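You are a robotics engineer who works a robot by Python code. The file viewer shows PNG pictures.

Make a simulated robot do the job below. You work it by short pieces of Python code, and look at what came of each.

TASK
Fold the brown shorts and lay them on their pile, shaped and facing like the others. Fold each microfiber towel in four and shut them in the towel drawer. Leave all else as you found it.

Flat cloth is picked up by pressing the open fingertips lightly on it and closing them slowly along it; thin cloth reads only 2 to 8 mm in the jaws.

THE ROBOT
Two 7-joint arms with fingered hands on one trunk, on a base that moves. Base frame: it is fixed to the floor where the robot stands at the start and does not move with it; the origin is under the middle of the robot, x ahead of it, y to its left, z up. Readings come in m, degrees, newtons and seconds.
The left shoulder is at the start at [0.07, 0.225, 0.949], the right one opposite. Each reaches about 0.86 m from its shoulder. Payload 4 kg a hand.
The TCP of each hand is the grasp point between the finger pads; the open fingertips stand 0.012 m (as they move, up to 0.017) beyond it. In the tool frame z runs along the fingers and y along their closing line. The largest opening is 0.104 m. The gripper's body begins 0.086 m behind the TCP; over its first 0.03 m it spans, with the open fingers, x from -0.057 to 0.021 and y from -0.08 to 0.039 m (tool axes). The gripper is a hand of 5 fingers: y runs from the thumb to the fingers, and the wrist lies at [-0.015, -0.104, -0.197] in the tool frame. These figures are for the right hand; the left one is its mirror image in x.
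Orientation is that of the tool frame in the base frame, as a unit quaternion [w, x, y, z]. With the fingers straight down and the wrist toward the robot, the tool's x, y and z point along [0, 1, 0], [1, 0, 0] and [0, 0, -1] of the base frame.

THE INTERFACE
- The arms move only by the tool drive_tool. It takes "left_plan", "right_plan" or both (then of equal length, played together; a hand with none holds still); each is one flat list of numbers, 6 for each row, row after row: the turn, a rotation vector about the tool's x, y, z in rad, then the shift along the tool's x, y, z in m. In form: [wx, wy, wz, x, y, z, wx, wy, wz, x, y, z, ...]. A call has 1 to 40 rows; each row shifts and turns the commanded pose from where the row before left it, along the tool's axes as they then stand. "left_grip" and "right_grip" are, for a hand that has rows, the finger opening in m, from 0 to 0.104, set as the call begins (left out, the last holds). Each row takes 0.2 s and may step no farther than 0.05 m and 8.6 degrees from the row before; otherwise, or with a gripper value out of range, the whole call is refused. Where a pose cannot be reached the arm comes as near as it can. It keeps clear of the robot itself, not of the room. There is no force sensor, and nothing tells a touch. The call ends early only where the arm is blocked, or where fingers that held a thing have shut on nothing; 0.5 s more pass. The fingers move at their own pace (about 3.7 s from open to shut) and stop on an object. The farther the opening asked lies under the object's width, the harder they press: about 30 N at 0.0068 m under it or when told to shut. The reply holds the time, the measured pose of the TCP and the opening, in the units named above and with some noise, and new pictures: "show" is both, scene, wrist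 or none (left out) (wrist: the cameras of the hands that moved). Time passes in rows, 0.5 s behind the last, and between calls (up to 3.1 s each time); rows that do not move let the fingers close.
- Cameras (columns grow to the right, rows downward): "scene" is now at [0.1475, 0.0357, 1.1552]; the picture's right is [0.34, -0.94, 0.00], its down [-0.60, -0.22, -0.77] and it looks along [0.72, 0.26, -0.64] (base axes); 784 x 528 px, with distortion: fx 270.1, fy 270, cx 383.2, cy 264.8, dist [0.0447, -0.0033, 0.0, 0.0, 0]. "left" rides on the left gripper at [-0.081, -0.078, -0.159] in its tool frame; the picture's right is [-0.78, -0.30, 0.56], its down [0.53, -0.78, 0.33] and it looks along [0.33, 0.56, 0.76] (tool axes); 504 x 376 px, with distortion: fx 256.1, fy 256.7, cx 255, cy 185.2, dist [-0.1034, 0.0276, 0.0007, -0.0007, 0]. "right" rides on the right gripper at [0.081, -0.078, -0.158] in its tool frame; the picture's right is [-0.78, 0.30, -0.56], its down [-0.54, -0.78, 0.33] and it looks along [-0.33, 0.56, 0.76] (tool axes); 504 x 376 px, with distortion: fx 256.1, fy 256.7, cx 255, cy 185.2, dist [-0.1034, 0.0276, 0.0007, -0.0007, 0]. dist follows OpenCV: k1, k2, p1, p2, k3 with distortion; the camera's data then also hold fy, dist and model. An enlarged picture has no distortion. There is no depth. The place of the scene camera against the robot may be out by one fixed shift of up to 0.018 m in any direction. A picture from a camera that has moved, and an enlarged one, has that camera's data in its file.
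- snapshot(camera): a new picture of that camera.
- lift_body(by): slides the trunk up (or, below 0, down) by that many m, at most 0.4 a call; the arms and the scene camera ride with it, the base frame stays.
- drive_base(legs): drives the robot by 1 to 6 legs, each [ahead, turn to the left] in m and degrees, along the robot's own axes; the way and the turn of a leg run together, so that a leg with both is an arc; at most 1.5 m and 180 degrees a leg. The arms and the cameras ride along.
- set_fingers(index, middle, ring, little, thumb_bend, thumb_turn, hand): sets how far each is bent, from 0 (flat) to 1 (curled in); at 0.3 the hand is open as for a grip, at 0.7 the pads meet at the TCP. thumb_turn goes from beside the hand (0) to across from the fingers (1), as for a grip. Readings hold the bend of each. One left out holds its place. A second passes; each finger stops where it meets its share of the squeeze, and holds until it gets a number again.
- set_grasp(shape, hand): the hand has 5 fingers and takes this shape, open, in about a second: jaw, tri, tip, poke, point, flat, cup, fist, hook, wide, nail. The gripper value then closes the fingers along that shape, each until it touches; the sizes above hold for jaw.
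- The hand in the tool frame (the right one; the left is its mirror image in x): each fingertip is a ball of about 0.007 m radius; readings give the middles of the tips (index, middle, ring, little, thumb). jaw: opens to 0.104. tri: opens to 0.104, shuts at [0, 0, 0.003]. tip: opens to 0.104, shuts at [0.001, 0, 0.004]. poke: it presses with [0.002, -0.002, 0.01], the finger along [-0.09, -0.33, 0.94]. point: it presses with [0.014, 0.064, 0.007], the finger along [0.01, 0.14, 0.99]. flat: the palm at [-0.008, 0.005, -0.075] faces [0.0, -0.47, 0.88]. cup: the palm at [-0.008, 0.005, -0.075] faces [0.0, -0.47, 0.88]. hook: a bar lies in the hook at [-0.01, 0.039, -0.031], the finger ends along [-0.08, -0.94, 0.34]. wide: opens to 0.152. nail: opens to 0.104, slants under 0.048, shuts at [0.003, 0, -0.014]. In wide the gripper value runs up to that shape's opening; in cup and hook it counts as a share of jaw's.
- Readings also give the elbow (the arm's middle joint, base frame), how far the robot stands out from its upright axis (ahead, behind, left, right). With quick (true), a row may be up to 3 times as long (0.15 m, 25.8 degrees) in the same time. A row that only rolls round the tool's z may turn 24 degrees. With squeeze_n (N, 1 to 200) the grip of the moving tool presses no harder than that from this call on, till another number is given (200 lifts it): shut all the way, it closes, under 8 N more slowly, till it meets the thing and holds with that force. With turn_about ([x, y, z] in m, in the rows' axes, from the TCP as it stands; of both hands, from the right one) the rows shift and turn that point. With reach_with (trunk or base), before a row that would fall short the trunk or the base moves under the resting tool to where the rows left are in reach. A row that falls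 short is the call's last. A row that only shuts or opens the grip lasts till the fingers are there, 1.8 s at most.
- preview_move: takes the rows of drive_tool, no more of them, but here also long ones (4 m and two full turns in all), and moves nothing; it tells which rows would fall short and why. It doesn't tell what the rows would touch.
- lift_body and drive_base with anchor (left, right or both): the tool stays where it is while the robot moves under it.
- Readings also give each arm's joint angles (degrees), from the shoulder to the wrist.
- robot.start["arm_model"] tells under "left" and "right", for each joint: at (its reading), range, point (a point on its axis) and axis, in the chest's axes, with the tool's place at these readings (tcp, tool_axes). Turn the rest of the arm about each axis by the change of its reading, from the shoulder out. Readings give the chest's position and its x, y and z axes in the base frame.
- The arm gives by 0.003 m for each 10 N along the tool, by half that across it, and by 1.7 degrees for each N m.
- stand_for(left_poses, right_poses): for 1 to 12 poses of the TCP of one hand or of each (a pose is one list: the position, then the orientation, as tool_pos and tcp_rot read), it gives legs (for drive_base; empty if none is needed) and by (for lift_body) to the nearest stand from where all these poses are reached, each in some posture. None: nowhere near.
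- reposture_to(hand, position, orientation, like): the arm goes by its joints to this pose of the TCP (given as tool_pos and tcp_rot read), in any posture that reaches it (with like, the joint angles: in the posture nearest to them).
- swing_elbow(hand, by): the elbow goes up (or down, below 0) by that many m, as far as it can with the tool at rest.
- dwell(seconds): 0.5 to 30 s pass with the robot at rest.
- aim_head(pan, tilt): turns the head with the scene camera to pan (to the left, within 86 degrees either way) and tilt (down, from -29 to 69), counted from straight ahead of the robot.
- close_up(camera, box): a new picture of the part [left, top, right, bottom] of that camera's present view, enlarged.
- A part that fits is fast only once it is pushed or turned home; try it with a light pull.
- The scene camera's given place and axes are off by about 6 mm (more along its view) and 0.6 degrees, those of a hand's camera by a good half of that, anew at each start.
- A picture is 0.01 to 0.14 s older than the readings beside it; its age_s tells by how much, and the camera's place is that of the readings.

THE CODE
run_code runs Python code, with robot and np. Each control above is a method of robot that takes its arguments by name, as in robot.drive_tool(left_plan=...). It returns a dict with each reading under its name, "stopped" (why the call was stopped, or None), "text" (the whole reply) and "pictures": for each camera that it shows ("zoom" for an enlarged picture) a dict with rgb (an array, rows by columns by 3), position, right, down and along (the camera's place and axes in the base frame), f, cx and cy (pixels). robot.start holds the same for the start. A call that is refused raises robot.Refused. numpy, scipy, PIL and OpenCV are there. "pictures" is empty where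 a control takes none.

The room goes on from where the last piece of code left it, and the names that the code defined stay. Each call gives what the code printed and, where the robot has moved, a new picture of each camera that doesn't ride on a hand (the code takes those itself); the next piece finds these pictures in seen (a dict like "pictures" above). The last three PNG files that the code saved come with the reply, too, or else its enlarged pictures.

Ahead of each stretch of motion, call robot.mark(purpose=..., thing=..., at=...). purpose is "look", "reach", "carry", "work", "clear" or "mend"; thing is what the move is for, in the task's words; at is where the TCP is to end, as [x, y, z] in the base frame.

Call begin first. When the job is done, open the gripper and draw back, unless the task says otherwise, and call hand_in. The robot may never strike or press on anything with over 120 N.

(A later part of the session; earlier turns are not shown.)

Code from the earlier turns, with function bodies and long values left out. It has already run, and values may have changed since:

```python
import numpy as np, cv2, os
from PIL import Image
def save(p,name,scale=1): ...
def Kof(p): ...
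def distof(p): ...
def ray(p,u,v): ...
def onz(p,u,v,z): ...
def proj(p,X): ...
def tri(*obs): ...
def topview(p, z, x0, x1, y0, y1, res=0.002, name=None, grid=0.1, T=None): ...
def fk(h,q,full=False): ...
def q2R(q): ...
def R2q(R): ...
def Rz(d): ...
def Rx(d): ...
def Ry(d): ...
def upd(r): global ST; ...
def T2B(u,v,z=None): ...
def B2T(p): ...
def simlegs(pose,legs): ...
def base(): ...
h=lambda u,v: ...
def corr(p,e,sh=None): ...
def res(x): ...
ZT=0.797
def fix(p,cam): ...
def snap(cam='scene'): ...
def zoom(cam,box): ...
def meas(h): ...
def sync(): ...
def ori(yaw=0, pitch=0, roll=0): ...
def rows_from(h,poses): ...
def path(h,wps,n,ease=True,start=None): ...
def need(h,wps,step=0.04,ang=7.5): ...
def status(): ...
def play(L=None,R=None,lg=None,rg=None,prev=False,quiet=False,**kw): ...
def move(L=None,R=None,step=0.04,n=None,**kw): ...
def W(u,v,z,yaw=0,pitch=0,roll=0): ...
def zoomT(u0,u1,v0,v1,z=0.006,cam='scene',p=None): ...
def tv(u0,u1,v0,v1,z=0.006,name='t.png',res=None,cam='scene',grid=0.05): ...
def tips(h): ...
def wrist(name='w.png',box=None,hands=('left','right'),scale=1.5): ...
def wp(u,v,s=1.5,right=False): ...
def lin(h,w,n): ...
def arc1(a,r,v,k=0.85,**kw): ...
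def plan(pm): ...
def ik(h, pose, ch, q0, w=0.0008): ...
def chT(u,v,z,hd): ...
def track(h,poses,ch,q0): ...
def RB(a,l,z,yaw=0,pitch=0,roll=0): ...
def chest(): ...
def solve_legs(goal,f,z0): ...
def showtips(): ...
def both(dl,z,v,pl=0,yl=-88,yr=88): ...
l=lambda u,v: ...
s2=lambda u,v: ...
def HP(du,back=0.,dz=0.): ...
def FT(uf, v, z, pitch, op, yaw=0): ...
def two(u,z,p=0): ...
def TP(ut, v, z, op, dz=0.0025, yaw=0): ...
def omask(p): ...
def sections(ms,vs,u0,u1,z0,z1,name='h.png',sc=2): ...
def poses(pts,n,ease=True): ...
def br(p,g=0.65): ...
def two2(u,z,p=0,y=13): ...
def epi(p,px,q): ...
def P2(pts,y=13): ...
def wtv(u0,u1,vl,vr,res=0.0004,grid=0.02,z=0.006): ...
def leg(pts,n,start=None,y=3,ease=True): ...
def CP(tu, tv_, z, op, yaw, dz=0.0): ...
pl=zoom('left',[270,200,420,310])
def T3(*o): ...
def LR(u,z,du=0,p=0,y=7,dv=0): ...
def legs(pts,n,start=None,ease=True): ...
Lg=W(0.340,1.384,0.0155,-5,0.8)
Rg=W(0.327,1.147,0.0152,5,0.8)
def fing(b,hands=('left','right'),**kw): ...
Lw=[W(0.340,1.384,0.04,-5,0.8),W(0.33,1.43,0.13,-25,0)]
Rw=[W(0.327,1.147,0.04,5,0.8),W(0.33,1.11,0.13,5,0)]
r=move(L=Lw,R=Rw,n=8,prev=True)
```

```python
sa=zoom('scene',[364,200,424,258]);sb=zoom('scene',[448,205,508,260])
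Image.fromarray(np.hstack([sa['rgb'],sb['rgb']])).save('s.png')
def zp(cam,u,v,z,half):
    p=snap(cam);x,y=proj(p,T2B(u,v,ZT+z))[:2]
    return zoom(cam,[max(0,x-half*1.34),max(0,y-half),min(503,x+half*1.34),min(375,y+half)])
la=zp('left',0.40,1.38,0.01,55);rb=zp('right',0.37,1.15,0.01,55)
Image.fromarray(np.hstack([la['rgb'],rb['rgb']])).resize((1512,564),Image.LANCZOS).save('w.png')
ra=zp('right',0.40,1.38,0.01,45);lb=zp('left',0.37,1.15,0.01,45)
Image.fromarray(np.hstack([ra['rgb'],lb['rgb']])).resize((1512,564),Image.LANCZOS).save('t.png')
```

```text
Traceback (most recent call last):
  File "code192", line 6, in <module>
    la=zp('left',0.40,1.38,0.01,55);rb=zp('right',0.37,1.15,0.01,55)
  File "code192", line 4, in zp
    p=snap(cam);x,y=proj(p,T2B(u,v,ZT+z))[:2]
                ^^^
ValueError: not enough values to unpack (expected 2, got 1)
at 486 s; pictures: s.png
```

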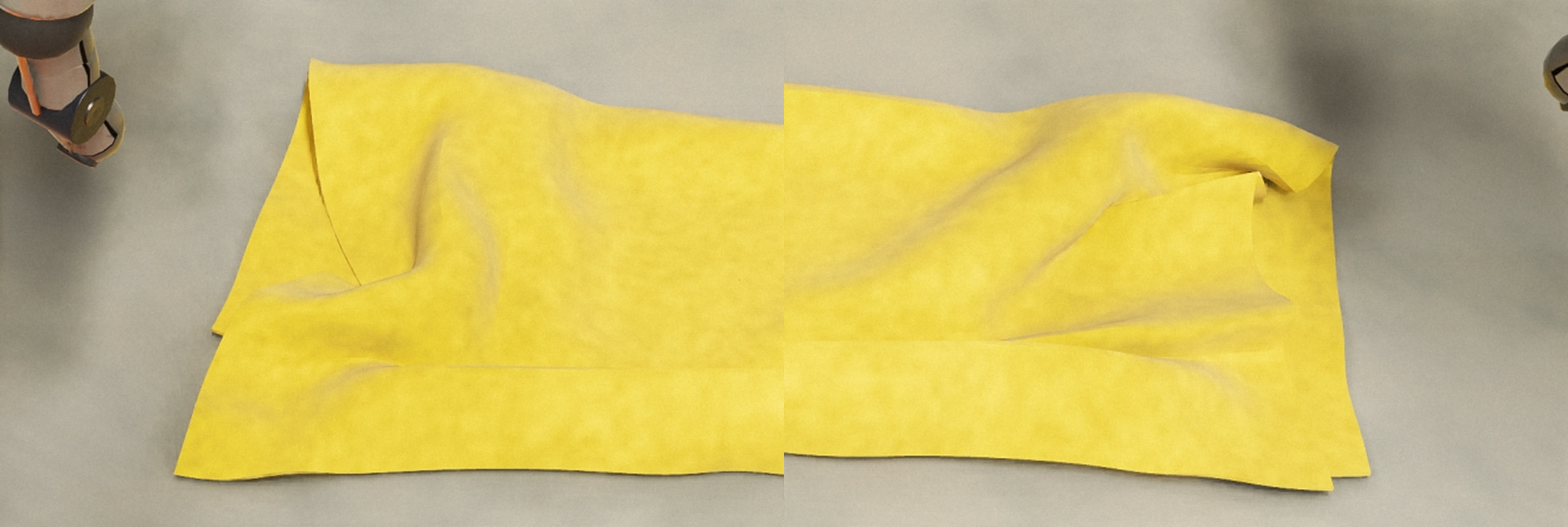

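```python
def zp(cam,u,v,z,half):
    p=snap(cam);x,y=np.ravel(proj(p,T2B(u,v,ZT+z)))[:2]
    return zoom(cam,[max(0,x-half*1.34),max(0,y-half),min(503,x+half*1.34),min(375,y+half)])
la=zp('left',0.40,1.38,0.01,55);rb=zp('right',0.37,1.15,0.01,55)
Image.fromarray(np.hstack([la['rgb'],rb['rgb']])).resize((1512,564),Image.LANCZOS).save('w.png')
ra=zp('right',0.40,1.38,0.01,45);lb=zp('left',0.37,1.15,0.01,45)
Image.fromarray(np.hstack([ra['rgb'],lb['rgb']])).resize((1512,564),Image.LANCZOS).save('t.png')
```

```text
at 486 s; pictures: w.png, t.png
```

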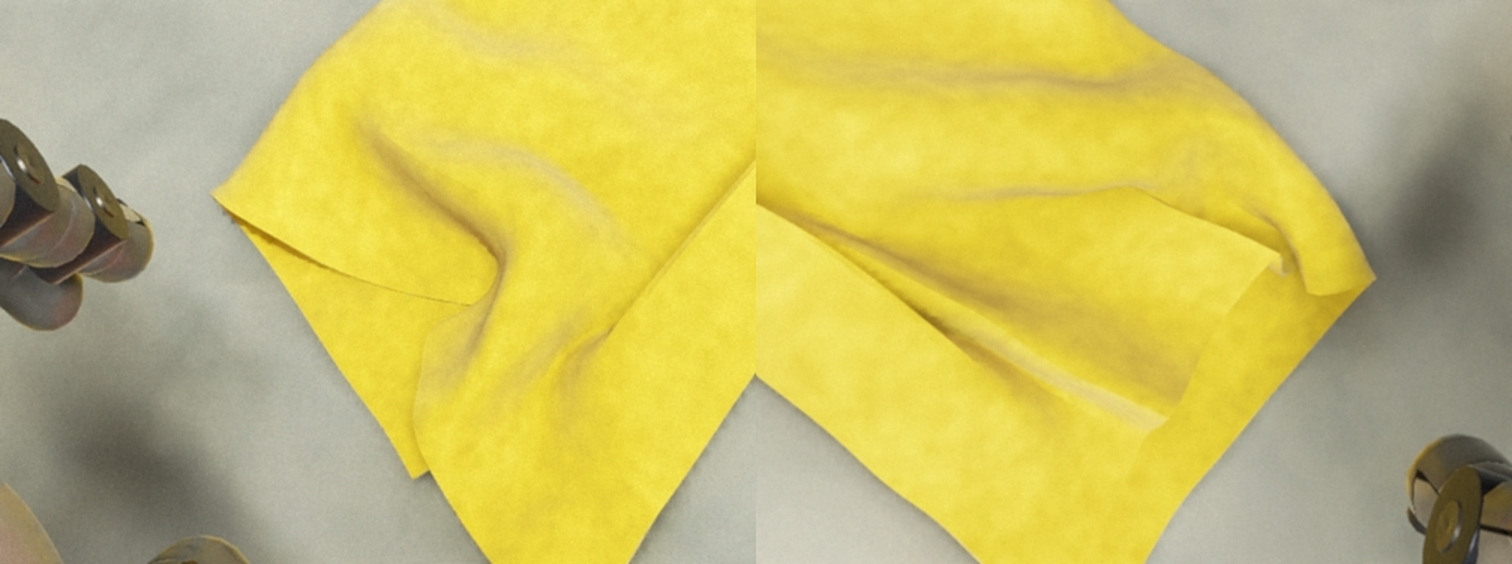

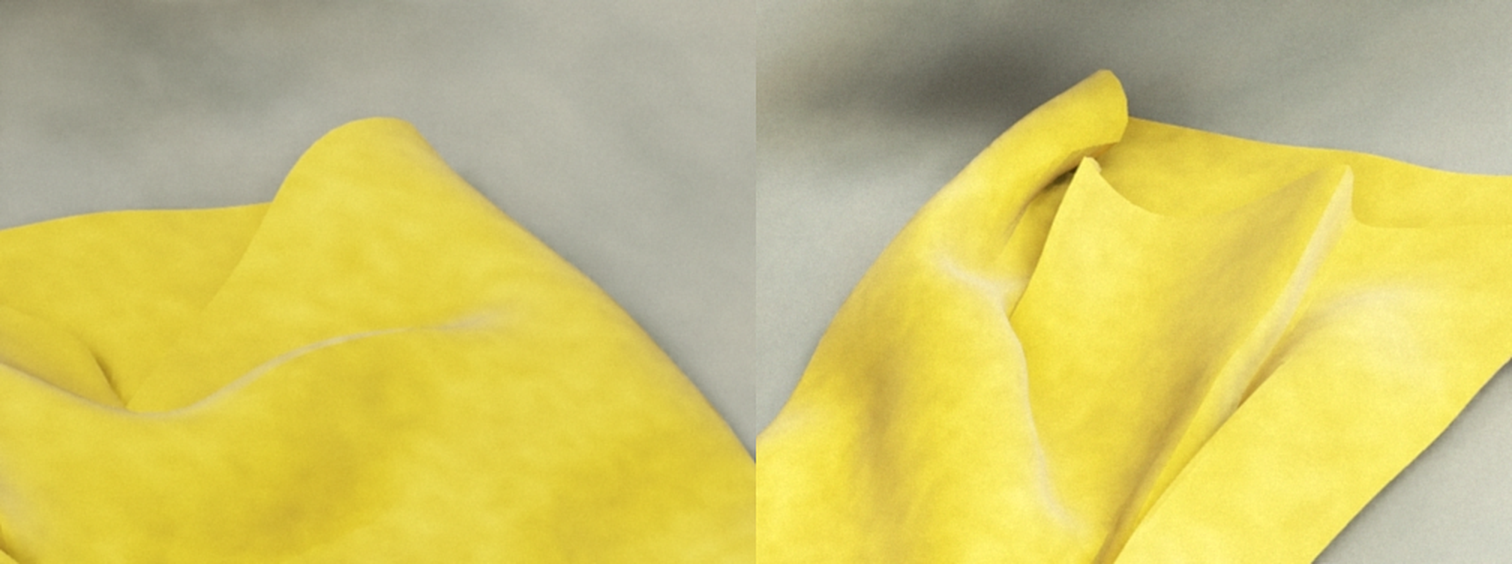

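```python
def dens(P,n=200):
    P=np.array(P,float);s=np.r_[0,np.cumsum(np.linalg.norm(np.diff(P,axis=0),axis=1))];t=np.linspace(0,s[-1],n)
    return np.c_[np.interp(t,s,P[:,0]),np.interp(t,s,P[:,1])]
def match(pa,A,pb,B):
    Bd=dens(B);out=[]
    for a in A:
        best=min((tri((pa,*a),(pb,*b)) for b in Bd),key=lambda r:r[1][0])
        out.append(np.r_[B2T(best[0])-[0,0,ZT],best[1][0]])
    return np.array(out).round(4)
A=np.array([(132,403),(170,350),(215,295),(245,250),(270,203),(300,160),(335,130),(375,118),(410,124)])/1.5
print('left edge');print(match(ra,A,sa,[(362,288),(347,262),(333,232),(321,190),(314,140),(310,80),(310,59)]))
print(match(ra,A,la,np.array([(476,305),(420,296),(360,280),(300,257),(250,228),(213,194)])/1.5))
print(T3((sa,212,331),(la,415/1.5,478/1.5)),T3((sa,310,59),(la,213/1.5,194/1.5)),T3((sa,175,473),(pl,0,0)) if 0 else '')
print('right')
f=lambda x,y:((x-756)/1.5,y/1.5)
print('ridge1',T3((sb,1290-784,302),(lb,*f(1347,166))), T3((rb,*f(1165,420)),(lb,*f(1347,166))))
print('ridge2',T3((sb,1258-784,173),(lb,*f(1087,157))), T3((rb,*f(1278,257)),(lb,*f(1087,157))))
print('valley',T3((sb,1252-784,245),(lb,*f(1185,215))))
print('loop top',T3((sb,1338-784,147),(lb,*f(1105,70))), T3((rb,*f(1375,278)),(lb,*f(1105,70))))
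print('overhang',T3((sb,1295-784,191),(lb,*f(1122,142))), T3((rb,*f(1315,295)),(lb,*f(1122,142))))
print('ridge2 inner',T3((sb,1110-784,205),(lb,*f(1010,318))), T3((rb,*f(1128,187)),(lb,*f(1010,318))))
```

```text
left edge
[[ 0.3819  1.3719 -0.001   0.0001]
 [ 0.3946  1.3769 -0.0005  0.    ]
 [ 0.4082  1.3808  0.0014  0.0001]
 [ 0.4174  1.3828  0.0057  0.    ]
 [ 0.425   1.3841  0.0118  0.0001]
 [ 0.4329  1.3847  0.0177  0.    ]
 [ 0.4412  1.3851  0.0208  0.0001]
 [ 0.4499  1.385   0.0201  0.0001]
 [ 0.4574  1.3852  0.0144  0.0009]]
[[0.3808 1.3703 0.0016 0.0001]
 [0.3934 1.3753 0.0019 0.    ]
 [0.4074 1.3797 0.0031 0.    ]
 [0.417  1.3823 0.0065 0.0001]
 [0.4252 1.3844 0.0115 0.0001]
 [0.4334 1.3853 0.017  0.0001]
 [0.441  1.385  0.0208 0.0001]
 [0.4489 1.3841 0.0212 0.0001]
 [0.4559 1.3837 0.0171 0.0004]]
(array([ 0.3652,  1.4128, -0.0014]), array([0.0004, 0.0004])) (array([0.4632, 1.3841, 0.0079]), array([0.0007, 0.0007])) 
right
ridge1 (array([0.3379, 1.1379, 0.0272]), array([0.0012, 0.0012])) (array([0.3409, 1.1318, 0.0223]), array([0.0002, 0.0002]))
ridge2 (array([0.3882, 1.1324, 0.0211]), array([0.0018, 0.0018])) (array([0.3909, 1.1288, 0.0195]), array([0.0001, 0.0001]))
valley (array([0.3659, 1.1382, 0.0158]), array([0.0001, 0.0001]))
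loop top (array([0.3988, 1.1085, 0.0193]), array([0.0016, 0.0016])) (array([0.4028, 1.104 , 0.0171]), array([0.0007, 0.0007]))
overhang (array([0.3884, 1.1204, 0.0134]), array([0.0014, 0.0014])) (array([0.3939, 1.1131, 0.0079]), array([0.0006, 0.0006]))
ridge2 inner (array([0.3806, 1.1712, 0.0189]), array([0.0028, 0.0028])) (array([0.3838, 1.1673, 0.0176]), array([0.0002, 0.0002]))
at 486 s; pictures: none, as the robot has not moved
```

```python
gL=TP(0.319,1.380,0.0048,0.027,0.0008,-11);gR=TP(0.314,1.155,0.0066,0.036,0.0006,11)
hi=lambda g,d=0.028:(g[0]+[0,0,d],g[1])
print(B2T(gL[0])-[0,0,ZT],B2T(gR[0])-[0,0,ZT])
Lw=[hi(gL,0.05),hi(gL,0.026)];Rw=[hi(gR,0.05),hi(gR,0.026)]
r=move(L=Lw,R=Rw,n=8,prev=True)
if 'every row is in reach' in r['text']:
    robot.mark(purpose='mend',thing='yellow microfiber towel',at=[float(x) for x in gR[0]])
    move(L=Lw,R=Rw,n=8,lg=0.027,rg=0.036);showtips()
    wtv(0.27,0.45,(1.29,1.45),(1.09,1.25),res=0.00025)
    wrist('s.png',box=[190,150,370,290])
```

```text
[0.3396 1.376  0.0152] [0.339  1.1599 0.0169]
every row is in reach
left fingertips at the last pose, as now bent (base frame): [[0.854, 1.356, 0.835], [0.855, 1.373, 0.835], [0.857, 1.389, 0.839], [0.855, 1.405, 0.856], [0.79, 1.365, 0.834]]
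right fingertips at the last pose, as now bent (base frame): [[0.881, 1.175, 0.837], [0.889, 1.16, 0.836], [0.895, 1.145, 0.839], [0.897, 1.129, 0.859], [0.821, 1.148, 0.838]]
left T [0.3393 1.3755 0.8371] err [-0.0002 -0.0005 -0.0011] ang 0.4 open 0.0254 bend [0.6, 0.6, 0.6, 0.59, 0.61, 1.0] q [75.3, 20.4, -91.4, 100.1, 38.5, -74.5, 76.6] elb [0.171  1.7155 1.059 ]
right T [0.3393 1.1596 0.8399] err [ 0.0003 -0.0003  0.    ] ang 0.2 open 0.0366 bend [0.56, 0.56, 0.56, 0.56, 0.56, 1.0] q [79.6, 59.0, -95.9, 110.5, 49.1, -52.0, 54.2] elb [0.0351 0.8985 1.104 ]
t 488.6 stopped None base [-0.2098  1.3999  1.1393] hdg -1.2
left [[0.3593 1.3654 0.0292]
 [0.3621 1.3819 0.0289]
 [0.3657 1.398  0.0332]
 [0.3188 1.3794 0.03  ]] [[-0.0059, 0.0215, 0.0043], [0.0108, 0.021, 0.0045], [0.0273, 0.0215, 0.0001], [0.043, 0.0242, -0.012], [-0.0001, -0.0209, 0.0027]]
right [[0.3629 1.1704 0.0321]
 [0.3659 1.1537 0.0316]
 [0.3697 1.1384 0.0348]
 [0.3151 1.1543 0.0323]] [[0.0061, 0.0252, 0.0041], [-0.0109, 0.0249, 0.0046], [-0.0267, 0.0257, 0.0014], [-0.0421, 0.0274, -0.0118], [-0.0005, -0.0248, 0.0033]]
at 489 s; pictures: scene, w.png, s.png
```

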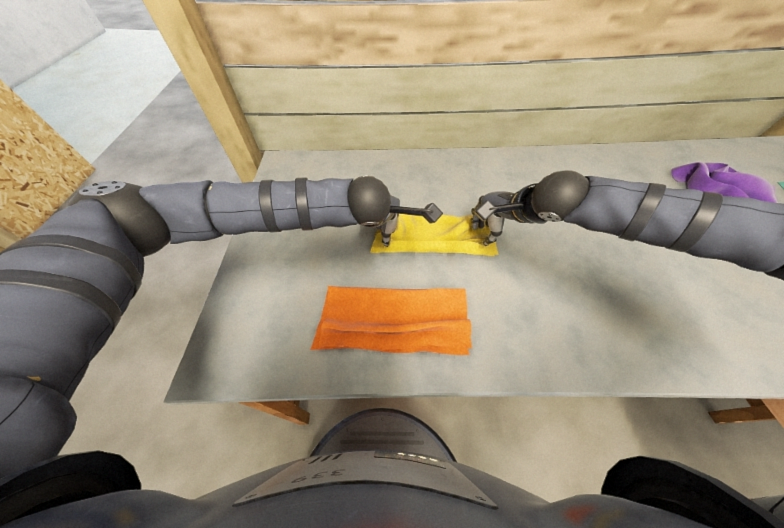

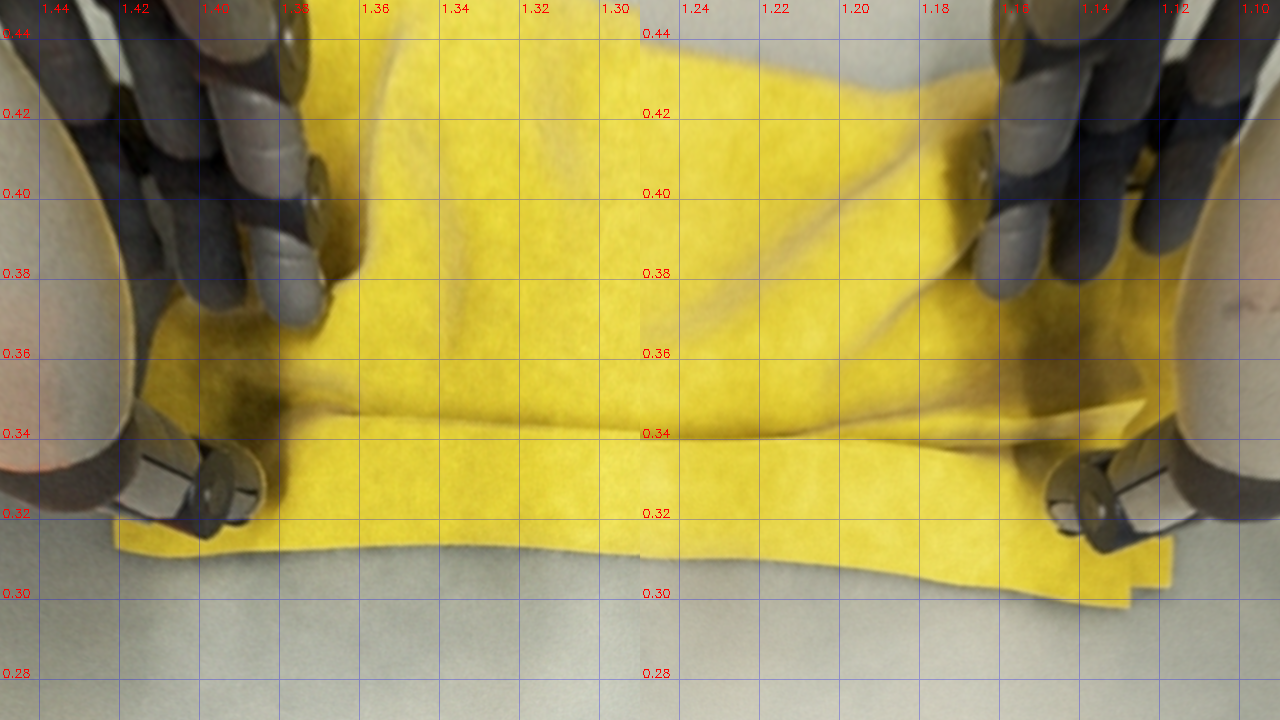

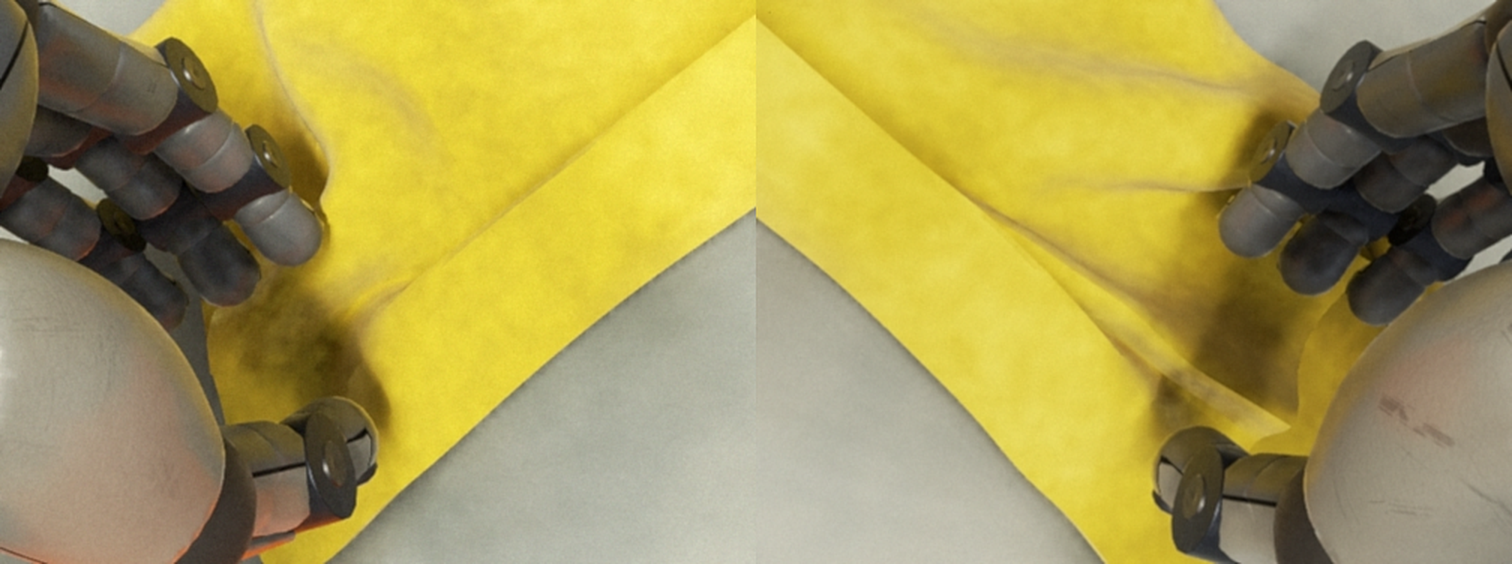

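```python
gL=TP(0.319,1.376,0.0042,0.027,0.0018,-11);gR=TP(0.314,1.156,0.0064,0.036,0.0008,11)
move(L=[gL],R=[gR],n=4,quiet=True);showtips()
gL2=(gL[0]+T2B(0.004,0,0)-T2B(0,0,0),gL[1])
play(lin('left',gL2,7),[gR]*7,lg=0.004,rg=0.004);showtips()
wtv(0.27,0.45,(1.29,1.45),(1.09,1.25),res=0.00025)
wrist('s.png',box=[190,150,370,290])
```

```text
left [[0.3595 1.3618 0.0064]
 [0.3622 1.3783 0.0061]
 [0.3656 1.3945 0.0105]
 [0.3195 1.3765 0.007 ]] [[-0.0059, 0.0215, 0.0043], [0.0108, 0.021, 0.0045], [0.0273, 0.0215, 0.0001], [0.0439, 0.0229, -0.0125], [0.0009, -0.0205, 0.002]]
right [[0.362  1.1716 0.0062]
 [0.365  1.1548 0.0057]
 [0.3688 1.1395 0.0089]
 [0.3142 1.1554 0.0064]] [[0.0061, 0.0252, 0.0041], [-0.0109, 0.0249, 0.0046], [-0.0267, 0.0257, 0.0014], [-0.0421, 0.0274, -0.0118], [-0.0005, -0.0248, 0.0033]]
left T [0.343  1.3716 0.8129] err [-0.0005 -0.0004  0.0008] ang 0.2 open 0.0034 bend [0.7, 0.7, 0.71, 0.71, 0.69, 1.0] q [73.4, 19.1, -93.7, 97.8, 34.4, -72.4, 78.8] elb [0.17   1.7085 1.047 ]
right T [0.3384 1.1607 0.8141] err [-0.0006 -0.0001  0.0003] ang 0.3 open 0.0006 bend [0.69, 0.7, 0.72, 0.72, 0.68, 1.0] q [76.3, 58.0, -96.4, 108.9, 45.3, -49.8, 56.1] elb [0.0376 0.9022 1.092 ]
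t 493.1 stopped None base [-0.2105  1.4     1.1395] hdg -1.2
left [[0.3485 1.3646 0.0061]
 [0.3512 1.381  0.0065]
 [0.3502 1.3982 0.0084]
 [0.3336 1.3735 0.005 ]] [[-0.0058, 0.0066, 0.0031], [0.0108, 0.0062, 0.0027], [0.0275, 0.0021, 0.0006], [0.0432, 0.0043, -0.0114], [0.0001, -0.0097, 0.0035]]
right [[0.3443 1.1678 0.0064]
 [0.3452 1.1505 0.0071]
 [0.3442 1.1336 0.011 ]
 [0.3293 1.1602 0.0066]] [[0.0058, 0.0071, 0.0038], [-0.0113, 0.0047, 0.0031], [-0.0277, 0.0005, -0.0008], [-0.0434, 0.0027, -0.0119], [0.0013, -0.009, 0.0034]]
at 493 s; pictures: scene, w.png, s.png
```

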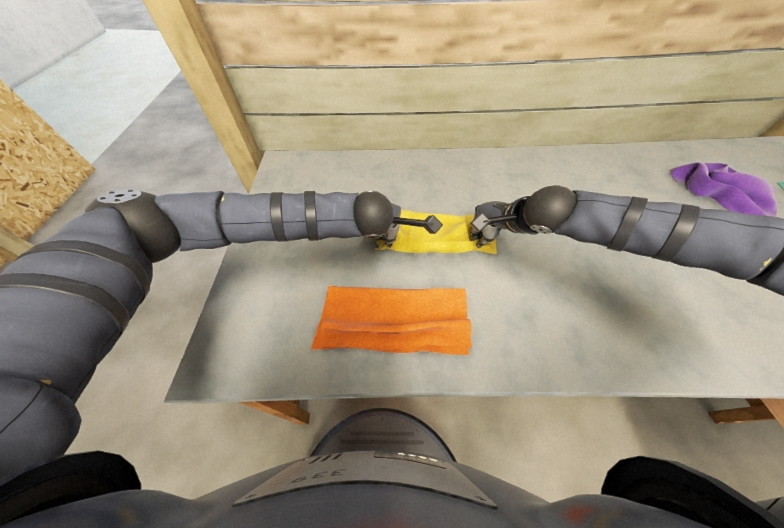

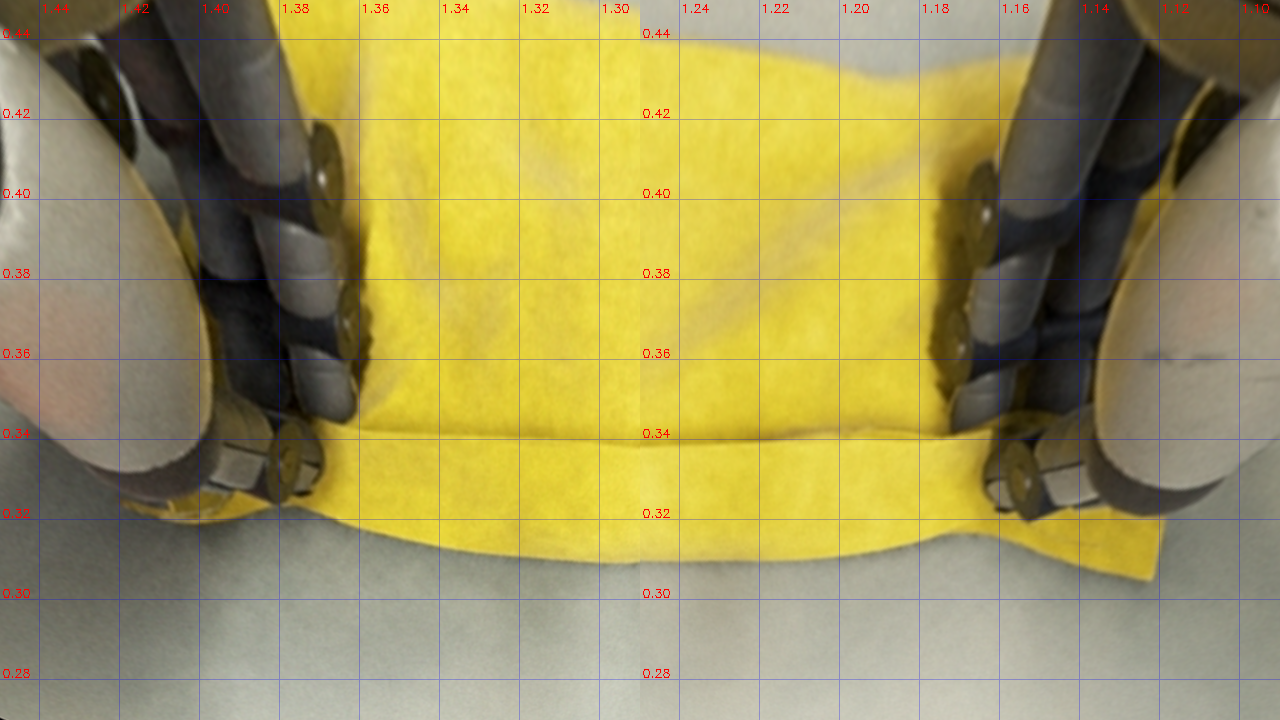

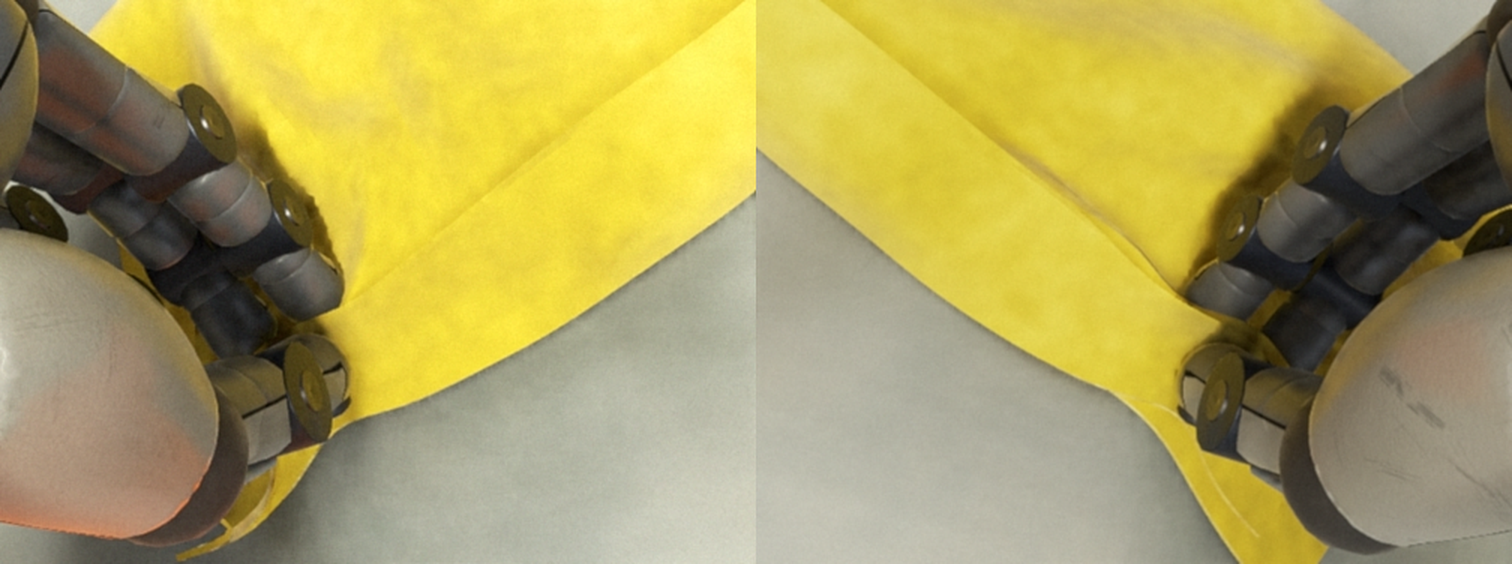

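```python
sa=zoom('scene',[368,222,413,257]);sb=zoom('scene',[460,222,505,257])
Image.fromarray(np.hstack([sa['rgb'],sb['rgb']])).save('s.png')
wrist('w.png',box=[225,215,315,285])
ra=zp('right',0.34,1.38,0.01,35);lb=zp('left',0.34,1.15,0.01,35)
Image.fromarray(np.hstack([ra['rgb'],lb['rgb']])).resize((1512,564),Image.LANCZOS).save('t.png')
```

```text
at 493 s; pictures: s.png, w.png, t.png
```

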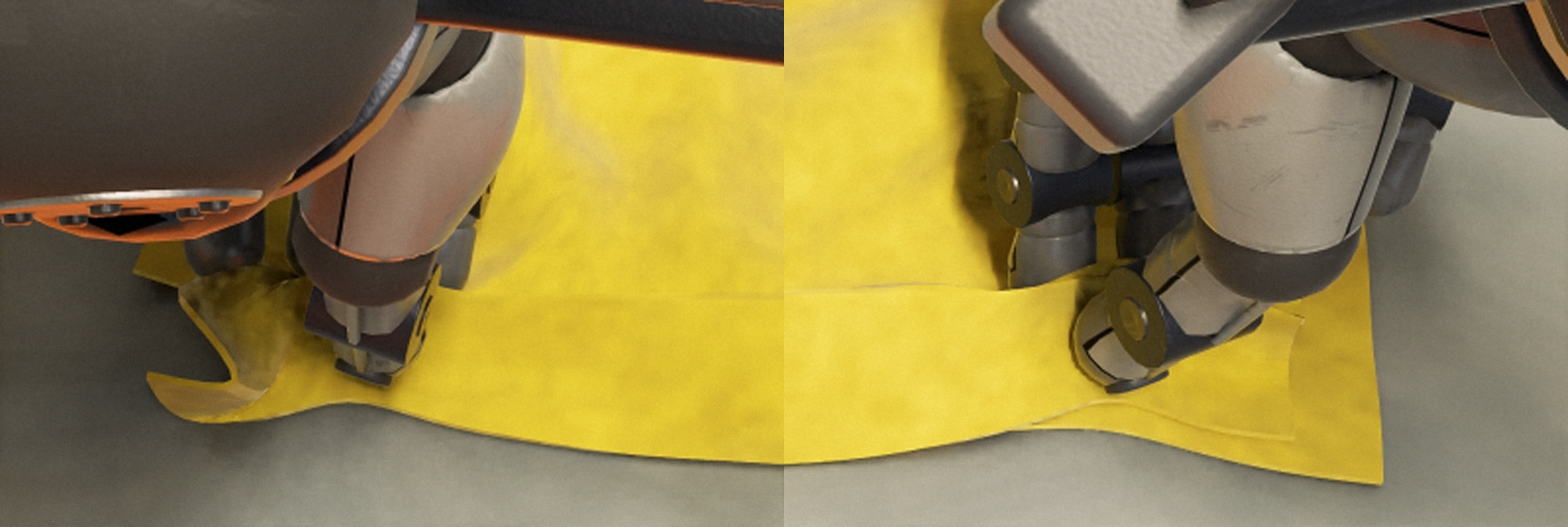

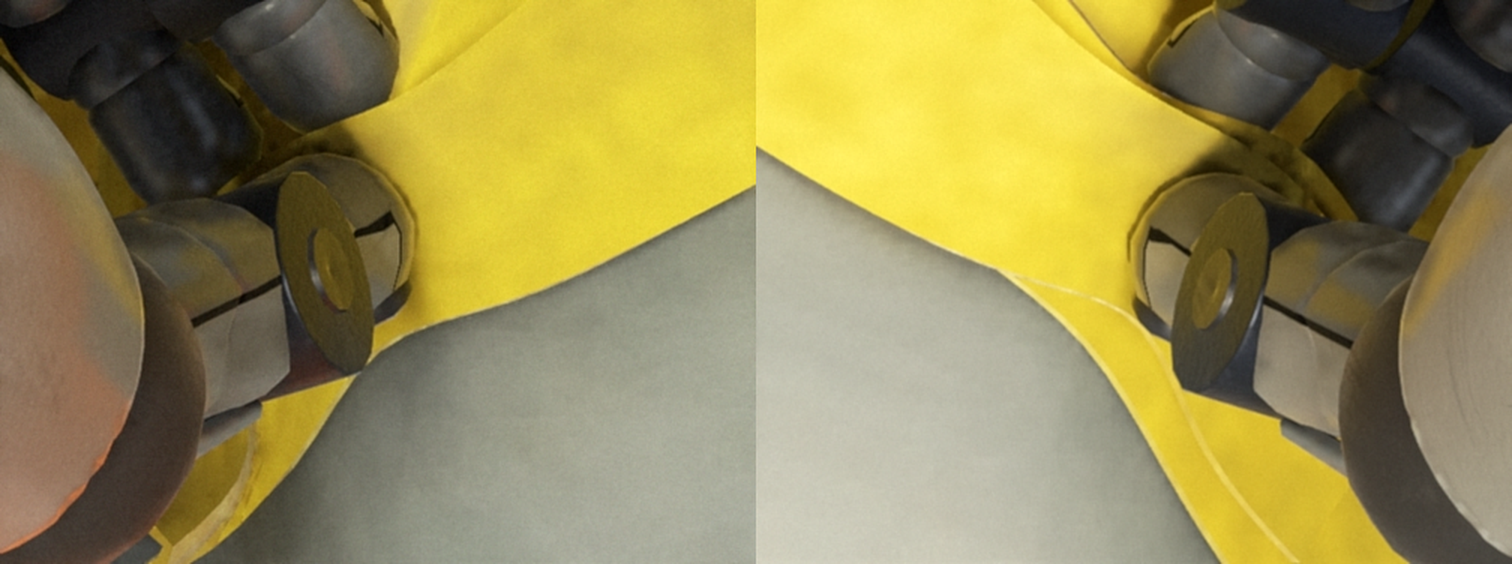

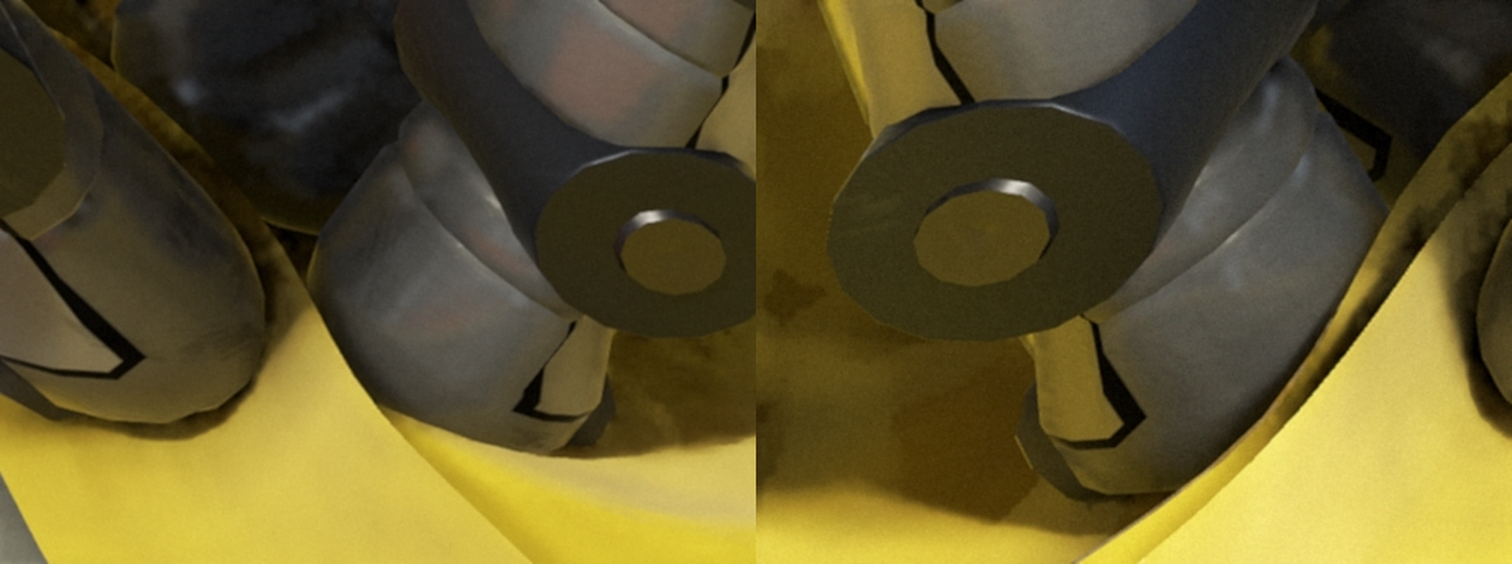

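```python
Lw=[W(0.345,1.373,0.035,-11),W(0.36,1.374,0.075,-11)];Rw=[W(0.341,1.160,0.035,11),W(0.355,1.160,0.075,11)]
robot.mark(purpose='mend',thing='yellow microfiber towel',at=[float(x) for x in Rw[-1][0]])
move(L=Lw,R=Rw,n=8);showtips()
wrist('w.png')
p=zoom('scene',[360,165,510,275]);Image.fromarray(p['rgb']).save('s.png')
```

```text
left T [0.3603 1.374  0.8714] err [ 0.0003 -0.     -0.0006] ang 0.3 open 0.0037 bend [0.7, 0.7, 0.71, 0.71, 0.69, 1.0] q [79.7, 19.0, -89.5, 96.3, 44.9, -75.4, 72.7] elb [0.1778 1.7074 1.082 ]
right T [0.3545 1.1598 0.8718] err [-0.0005 -0.0002 -0.0002] ang 0.2 open 0.0009 bend [0.7, 0.71, 0.72, 0.72, 0.69, 1.0] q [84.6, 57.8, -95.6, 108.3, 56.1, -54.3, 50.1] elb [0.0437 0.9023 1.118 ]
t 495.2 stopped None base [-0.21    1.4001  1.1382] hdg -1.2
left [[0.3672 1.3665 0.0628]
 [0.3705 1.3832 0.064 ]
 [0.3675 1.4006 0.0669]
 [0.3508 1.3759 0.0639]] [[-0.006, 0.0082, 0.0046], [0.011, 0.0083, 0.0034], [0.0275, 0.0021, 0.0006], [0.0432, 0.0043, -0.0114], [0.0001, -0.0097, 0.0035]]
right [[0.3603 1.1669 0.064 ]
 [0.3613 1.1496 0.0647]
 [0.3601 1.1323 0.0679]
 [0.3456 1.158  0.0658]] [[0.0058, 0.0071, 0.0038], [-0.0113, 0.0047, 0.0031], [-0.0281, 0.0002, -0.0001], [-0.0419, 0.0014, -0.0119], [0.0, -0.0091, 0.002]]
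at 495 s; pictures: scene, w.png, s.png
```

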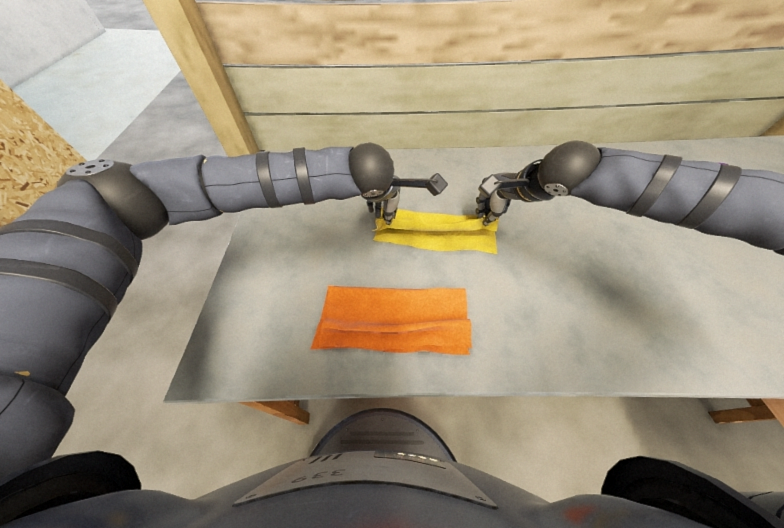

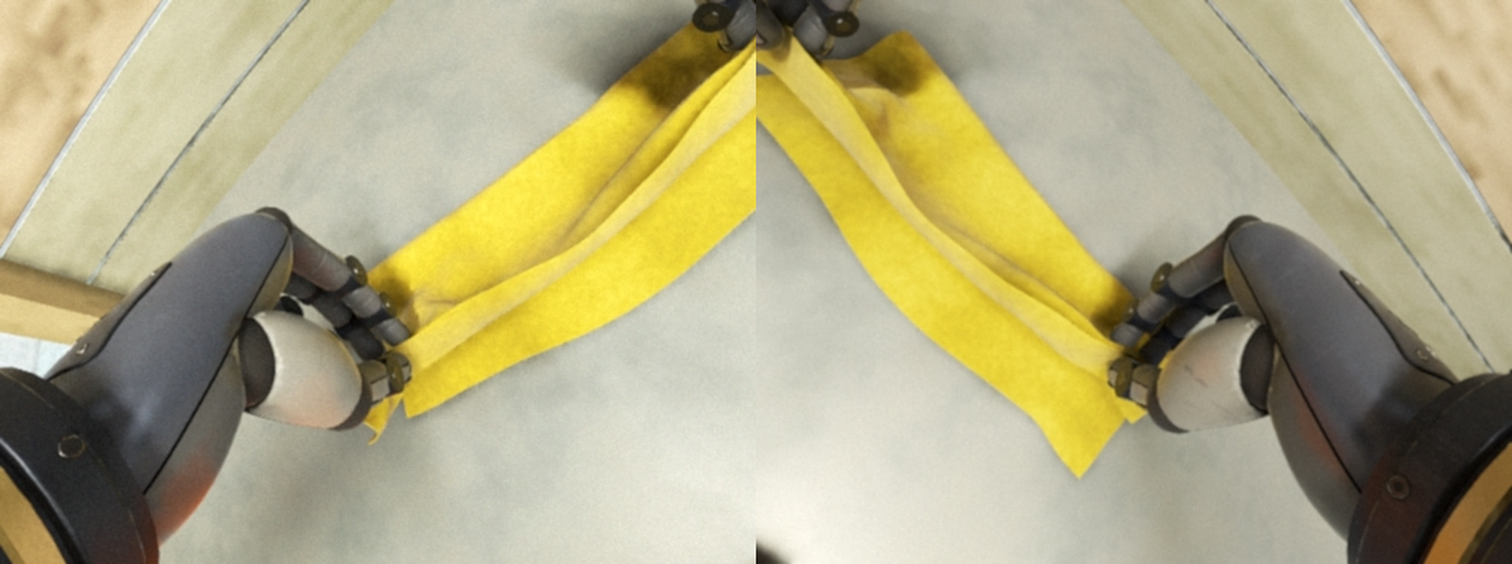

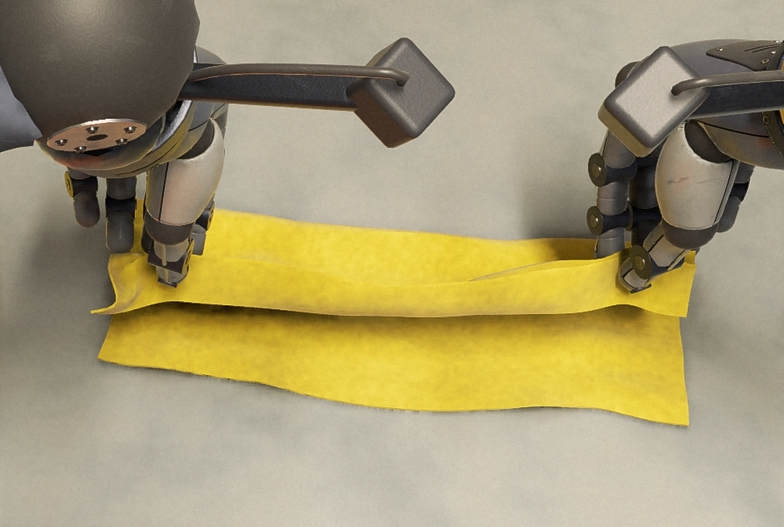

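```python
eL=np.array([0.977,-0.213]);eR=np.array([0.985,-0.17]);oL=np.array([0.357,1.376]);oR=np.array([0.308,1.152])
def SL(s,z,p=0): q=oL+eL*s;return W(q[0],q[1],z,-21,p)
def SR(s,z,p=0): q=oR+eR*s;return W(q[0],q[1],z,0,p)
Lw=[W(0.39,1.37,0.125,-15),SL(0.105,0.165)];Rw=[W(0.37,1.152,0.12,6),SR(0.105,0.152)]
print(np.linalg.norm(Lw[-1][0]-Rw[-1][0]))
r=move(L=Lw,R=Rw,n=10,prev=True)
if 'every row is in reach' in r['text']:
    robot.mark(purpose='work',thing='yellow microfiber towel',at=[float(x) for x in Rw[-1][0]])
    move(L=Lw,R=Rw,n=10)
    wrist('w.png');tv(0.26,0.62,1.04,1.46,grid=0.02)
    p=zoom('scene',[360,135,530,275]);Image.fromarray(p['rgb']).save('s.png')
```

```text
0.22508232010755516
every row is in reach
left fingertips at the last pose, as now bent (base frame): [[0.928, 1.353, 0.957], [0.932, 1.369, 0.958], [0.931, 1.386, 0.961], [0.936, 1.401, 0.973], [0.913, 1.362, 0.958]]
right fingertips at the last pose, as now bent (base frame): [[0.911, 1.143, 0.945], [0.911, 1.125, 0.945], [0.909, 1.108, 0.949], [0.912, 1.094, 0.961], [0.896, 1.134, 0.946]]
left T [0.4591 1.3545 0.9613] err [-0.0004  0.0008 -0.0007] ang 0.2 open 0.0059 bend [0.69, 0.69, 0.69, 0.69, 0.68, 1.0] q [87.5, 10.7, -82.1, 69.4, 61.3, -67.3, 41.9] elb [0.1914 1.661  1.128 ]
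right T [0.4111 1.134  0.9495] err [-0.0003 -0.0002  0.0005] ang 0.4 open 0.0009 bend [0.7, 0.71, 0.72, 0.72, 0.69, 1.0] q [91.0, 52.8, -90.2, 97.4, 63.0, -64.5, 50.0] elb [0.0675 0.9201 1.143 ]
t 497.9 stopped None base [-0.2102  1.4002  1.1392] hdg -1.2
at 498 s; pictures: scene, w.png, t.png, s.png
```

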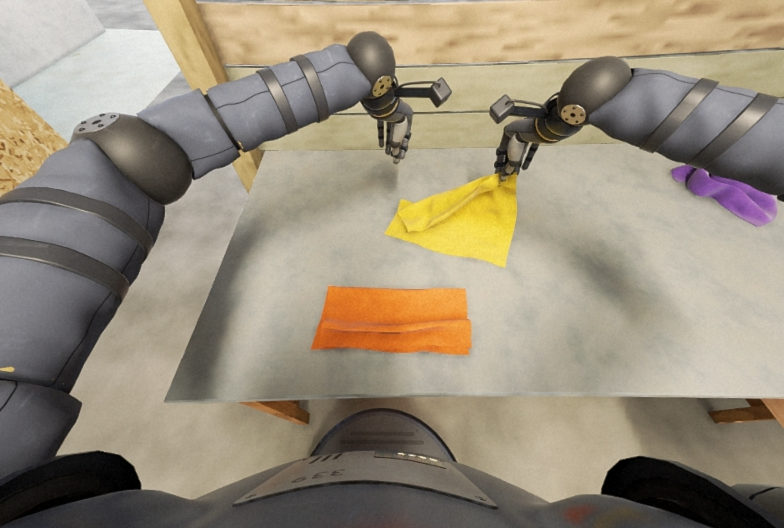

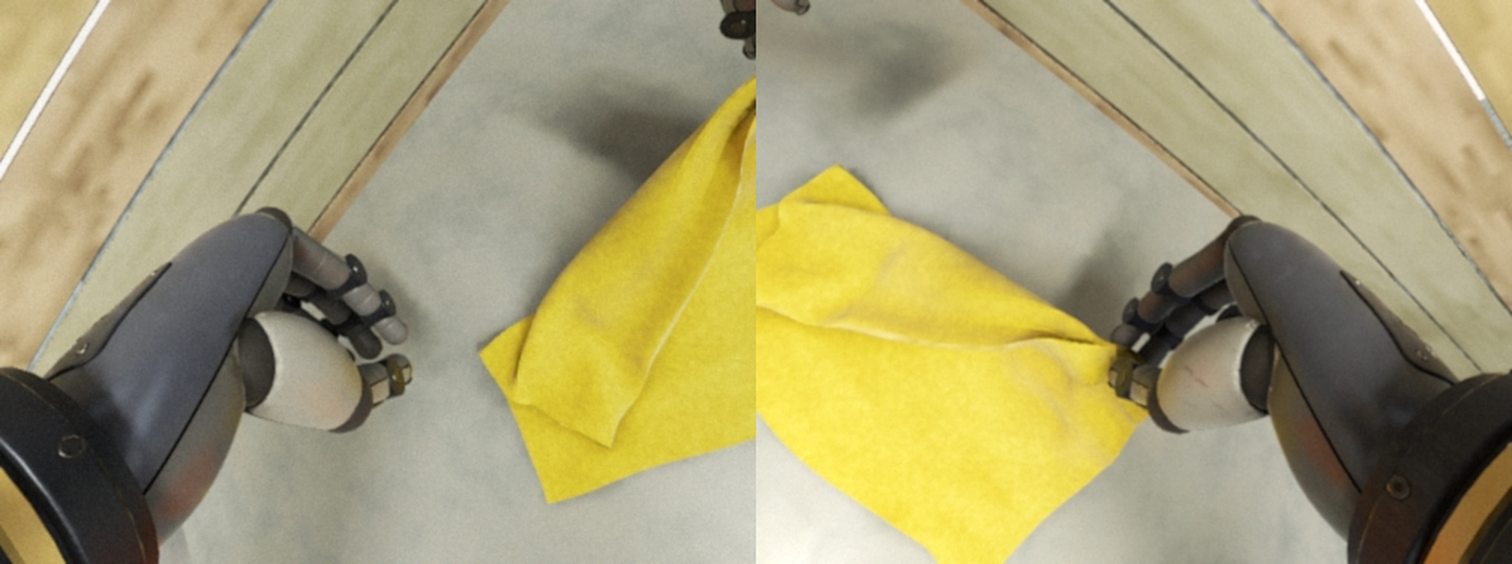

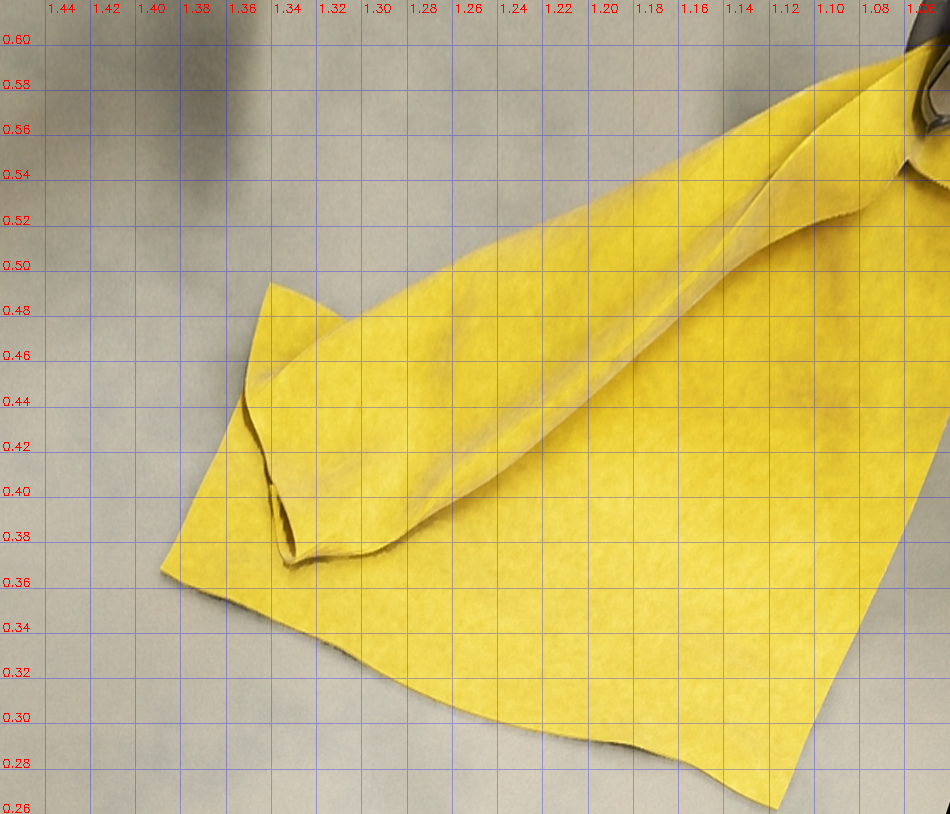

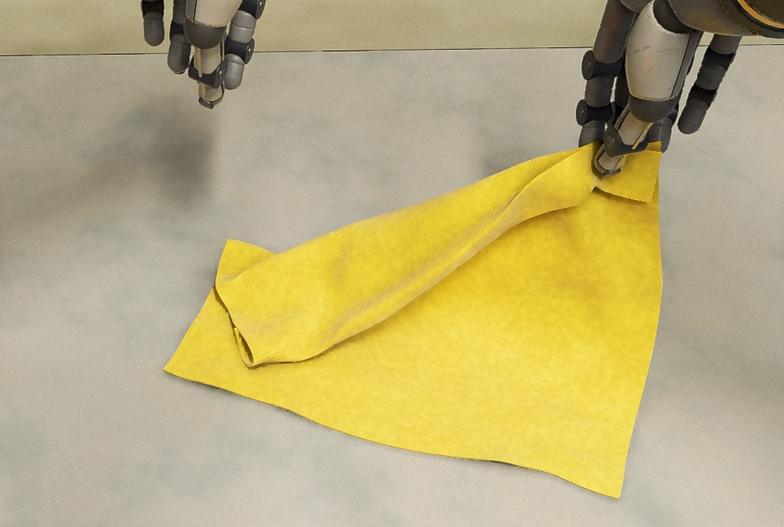

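```python
sa=zoom('scene',[378,190,448,245]);la=zp('left',0.41,1.31,0.01,55);ra=zp('right',0.41,1.31,0.01,45)
Image.fromarray(sa['rgb']).save('s.png')
Image.fromarray(np.hstack([la['rgb'],ra['rgb']])).resize((1512,564),Image.LANCZOS).save('w.png')
tv(0.31,0.52,1.2,1.42,grid=0.02,cam='left')
```

```text
at 498 s; pictures: s.png, w.png, t.png
```

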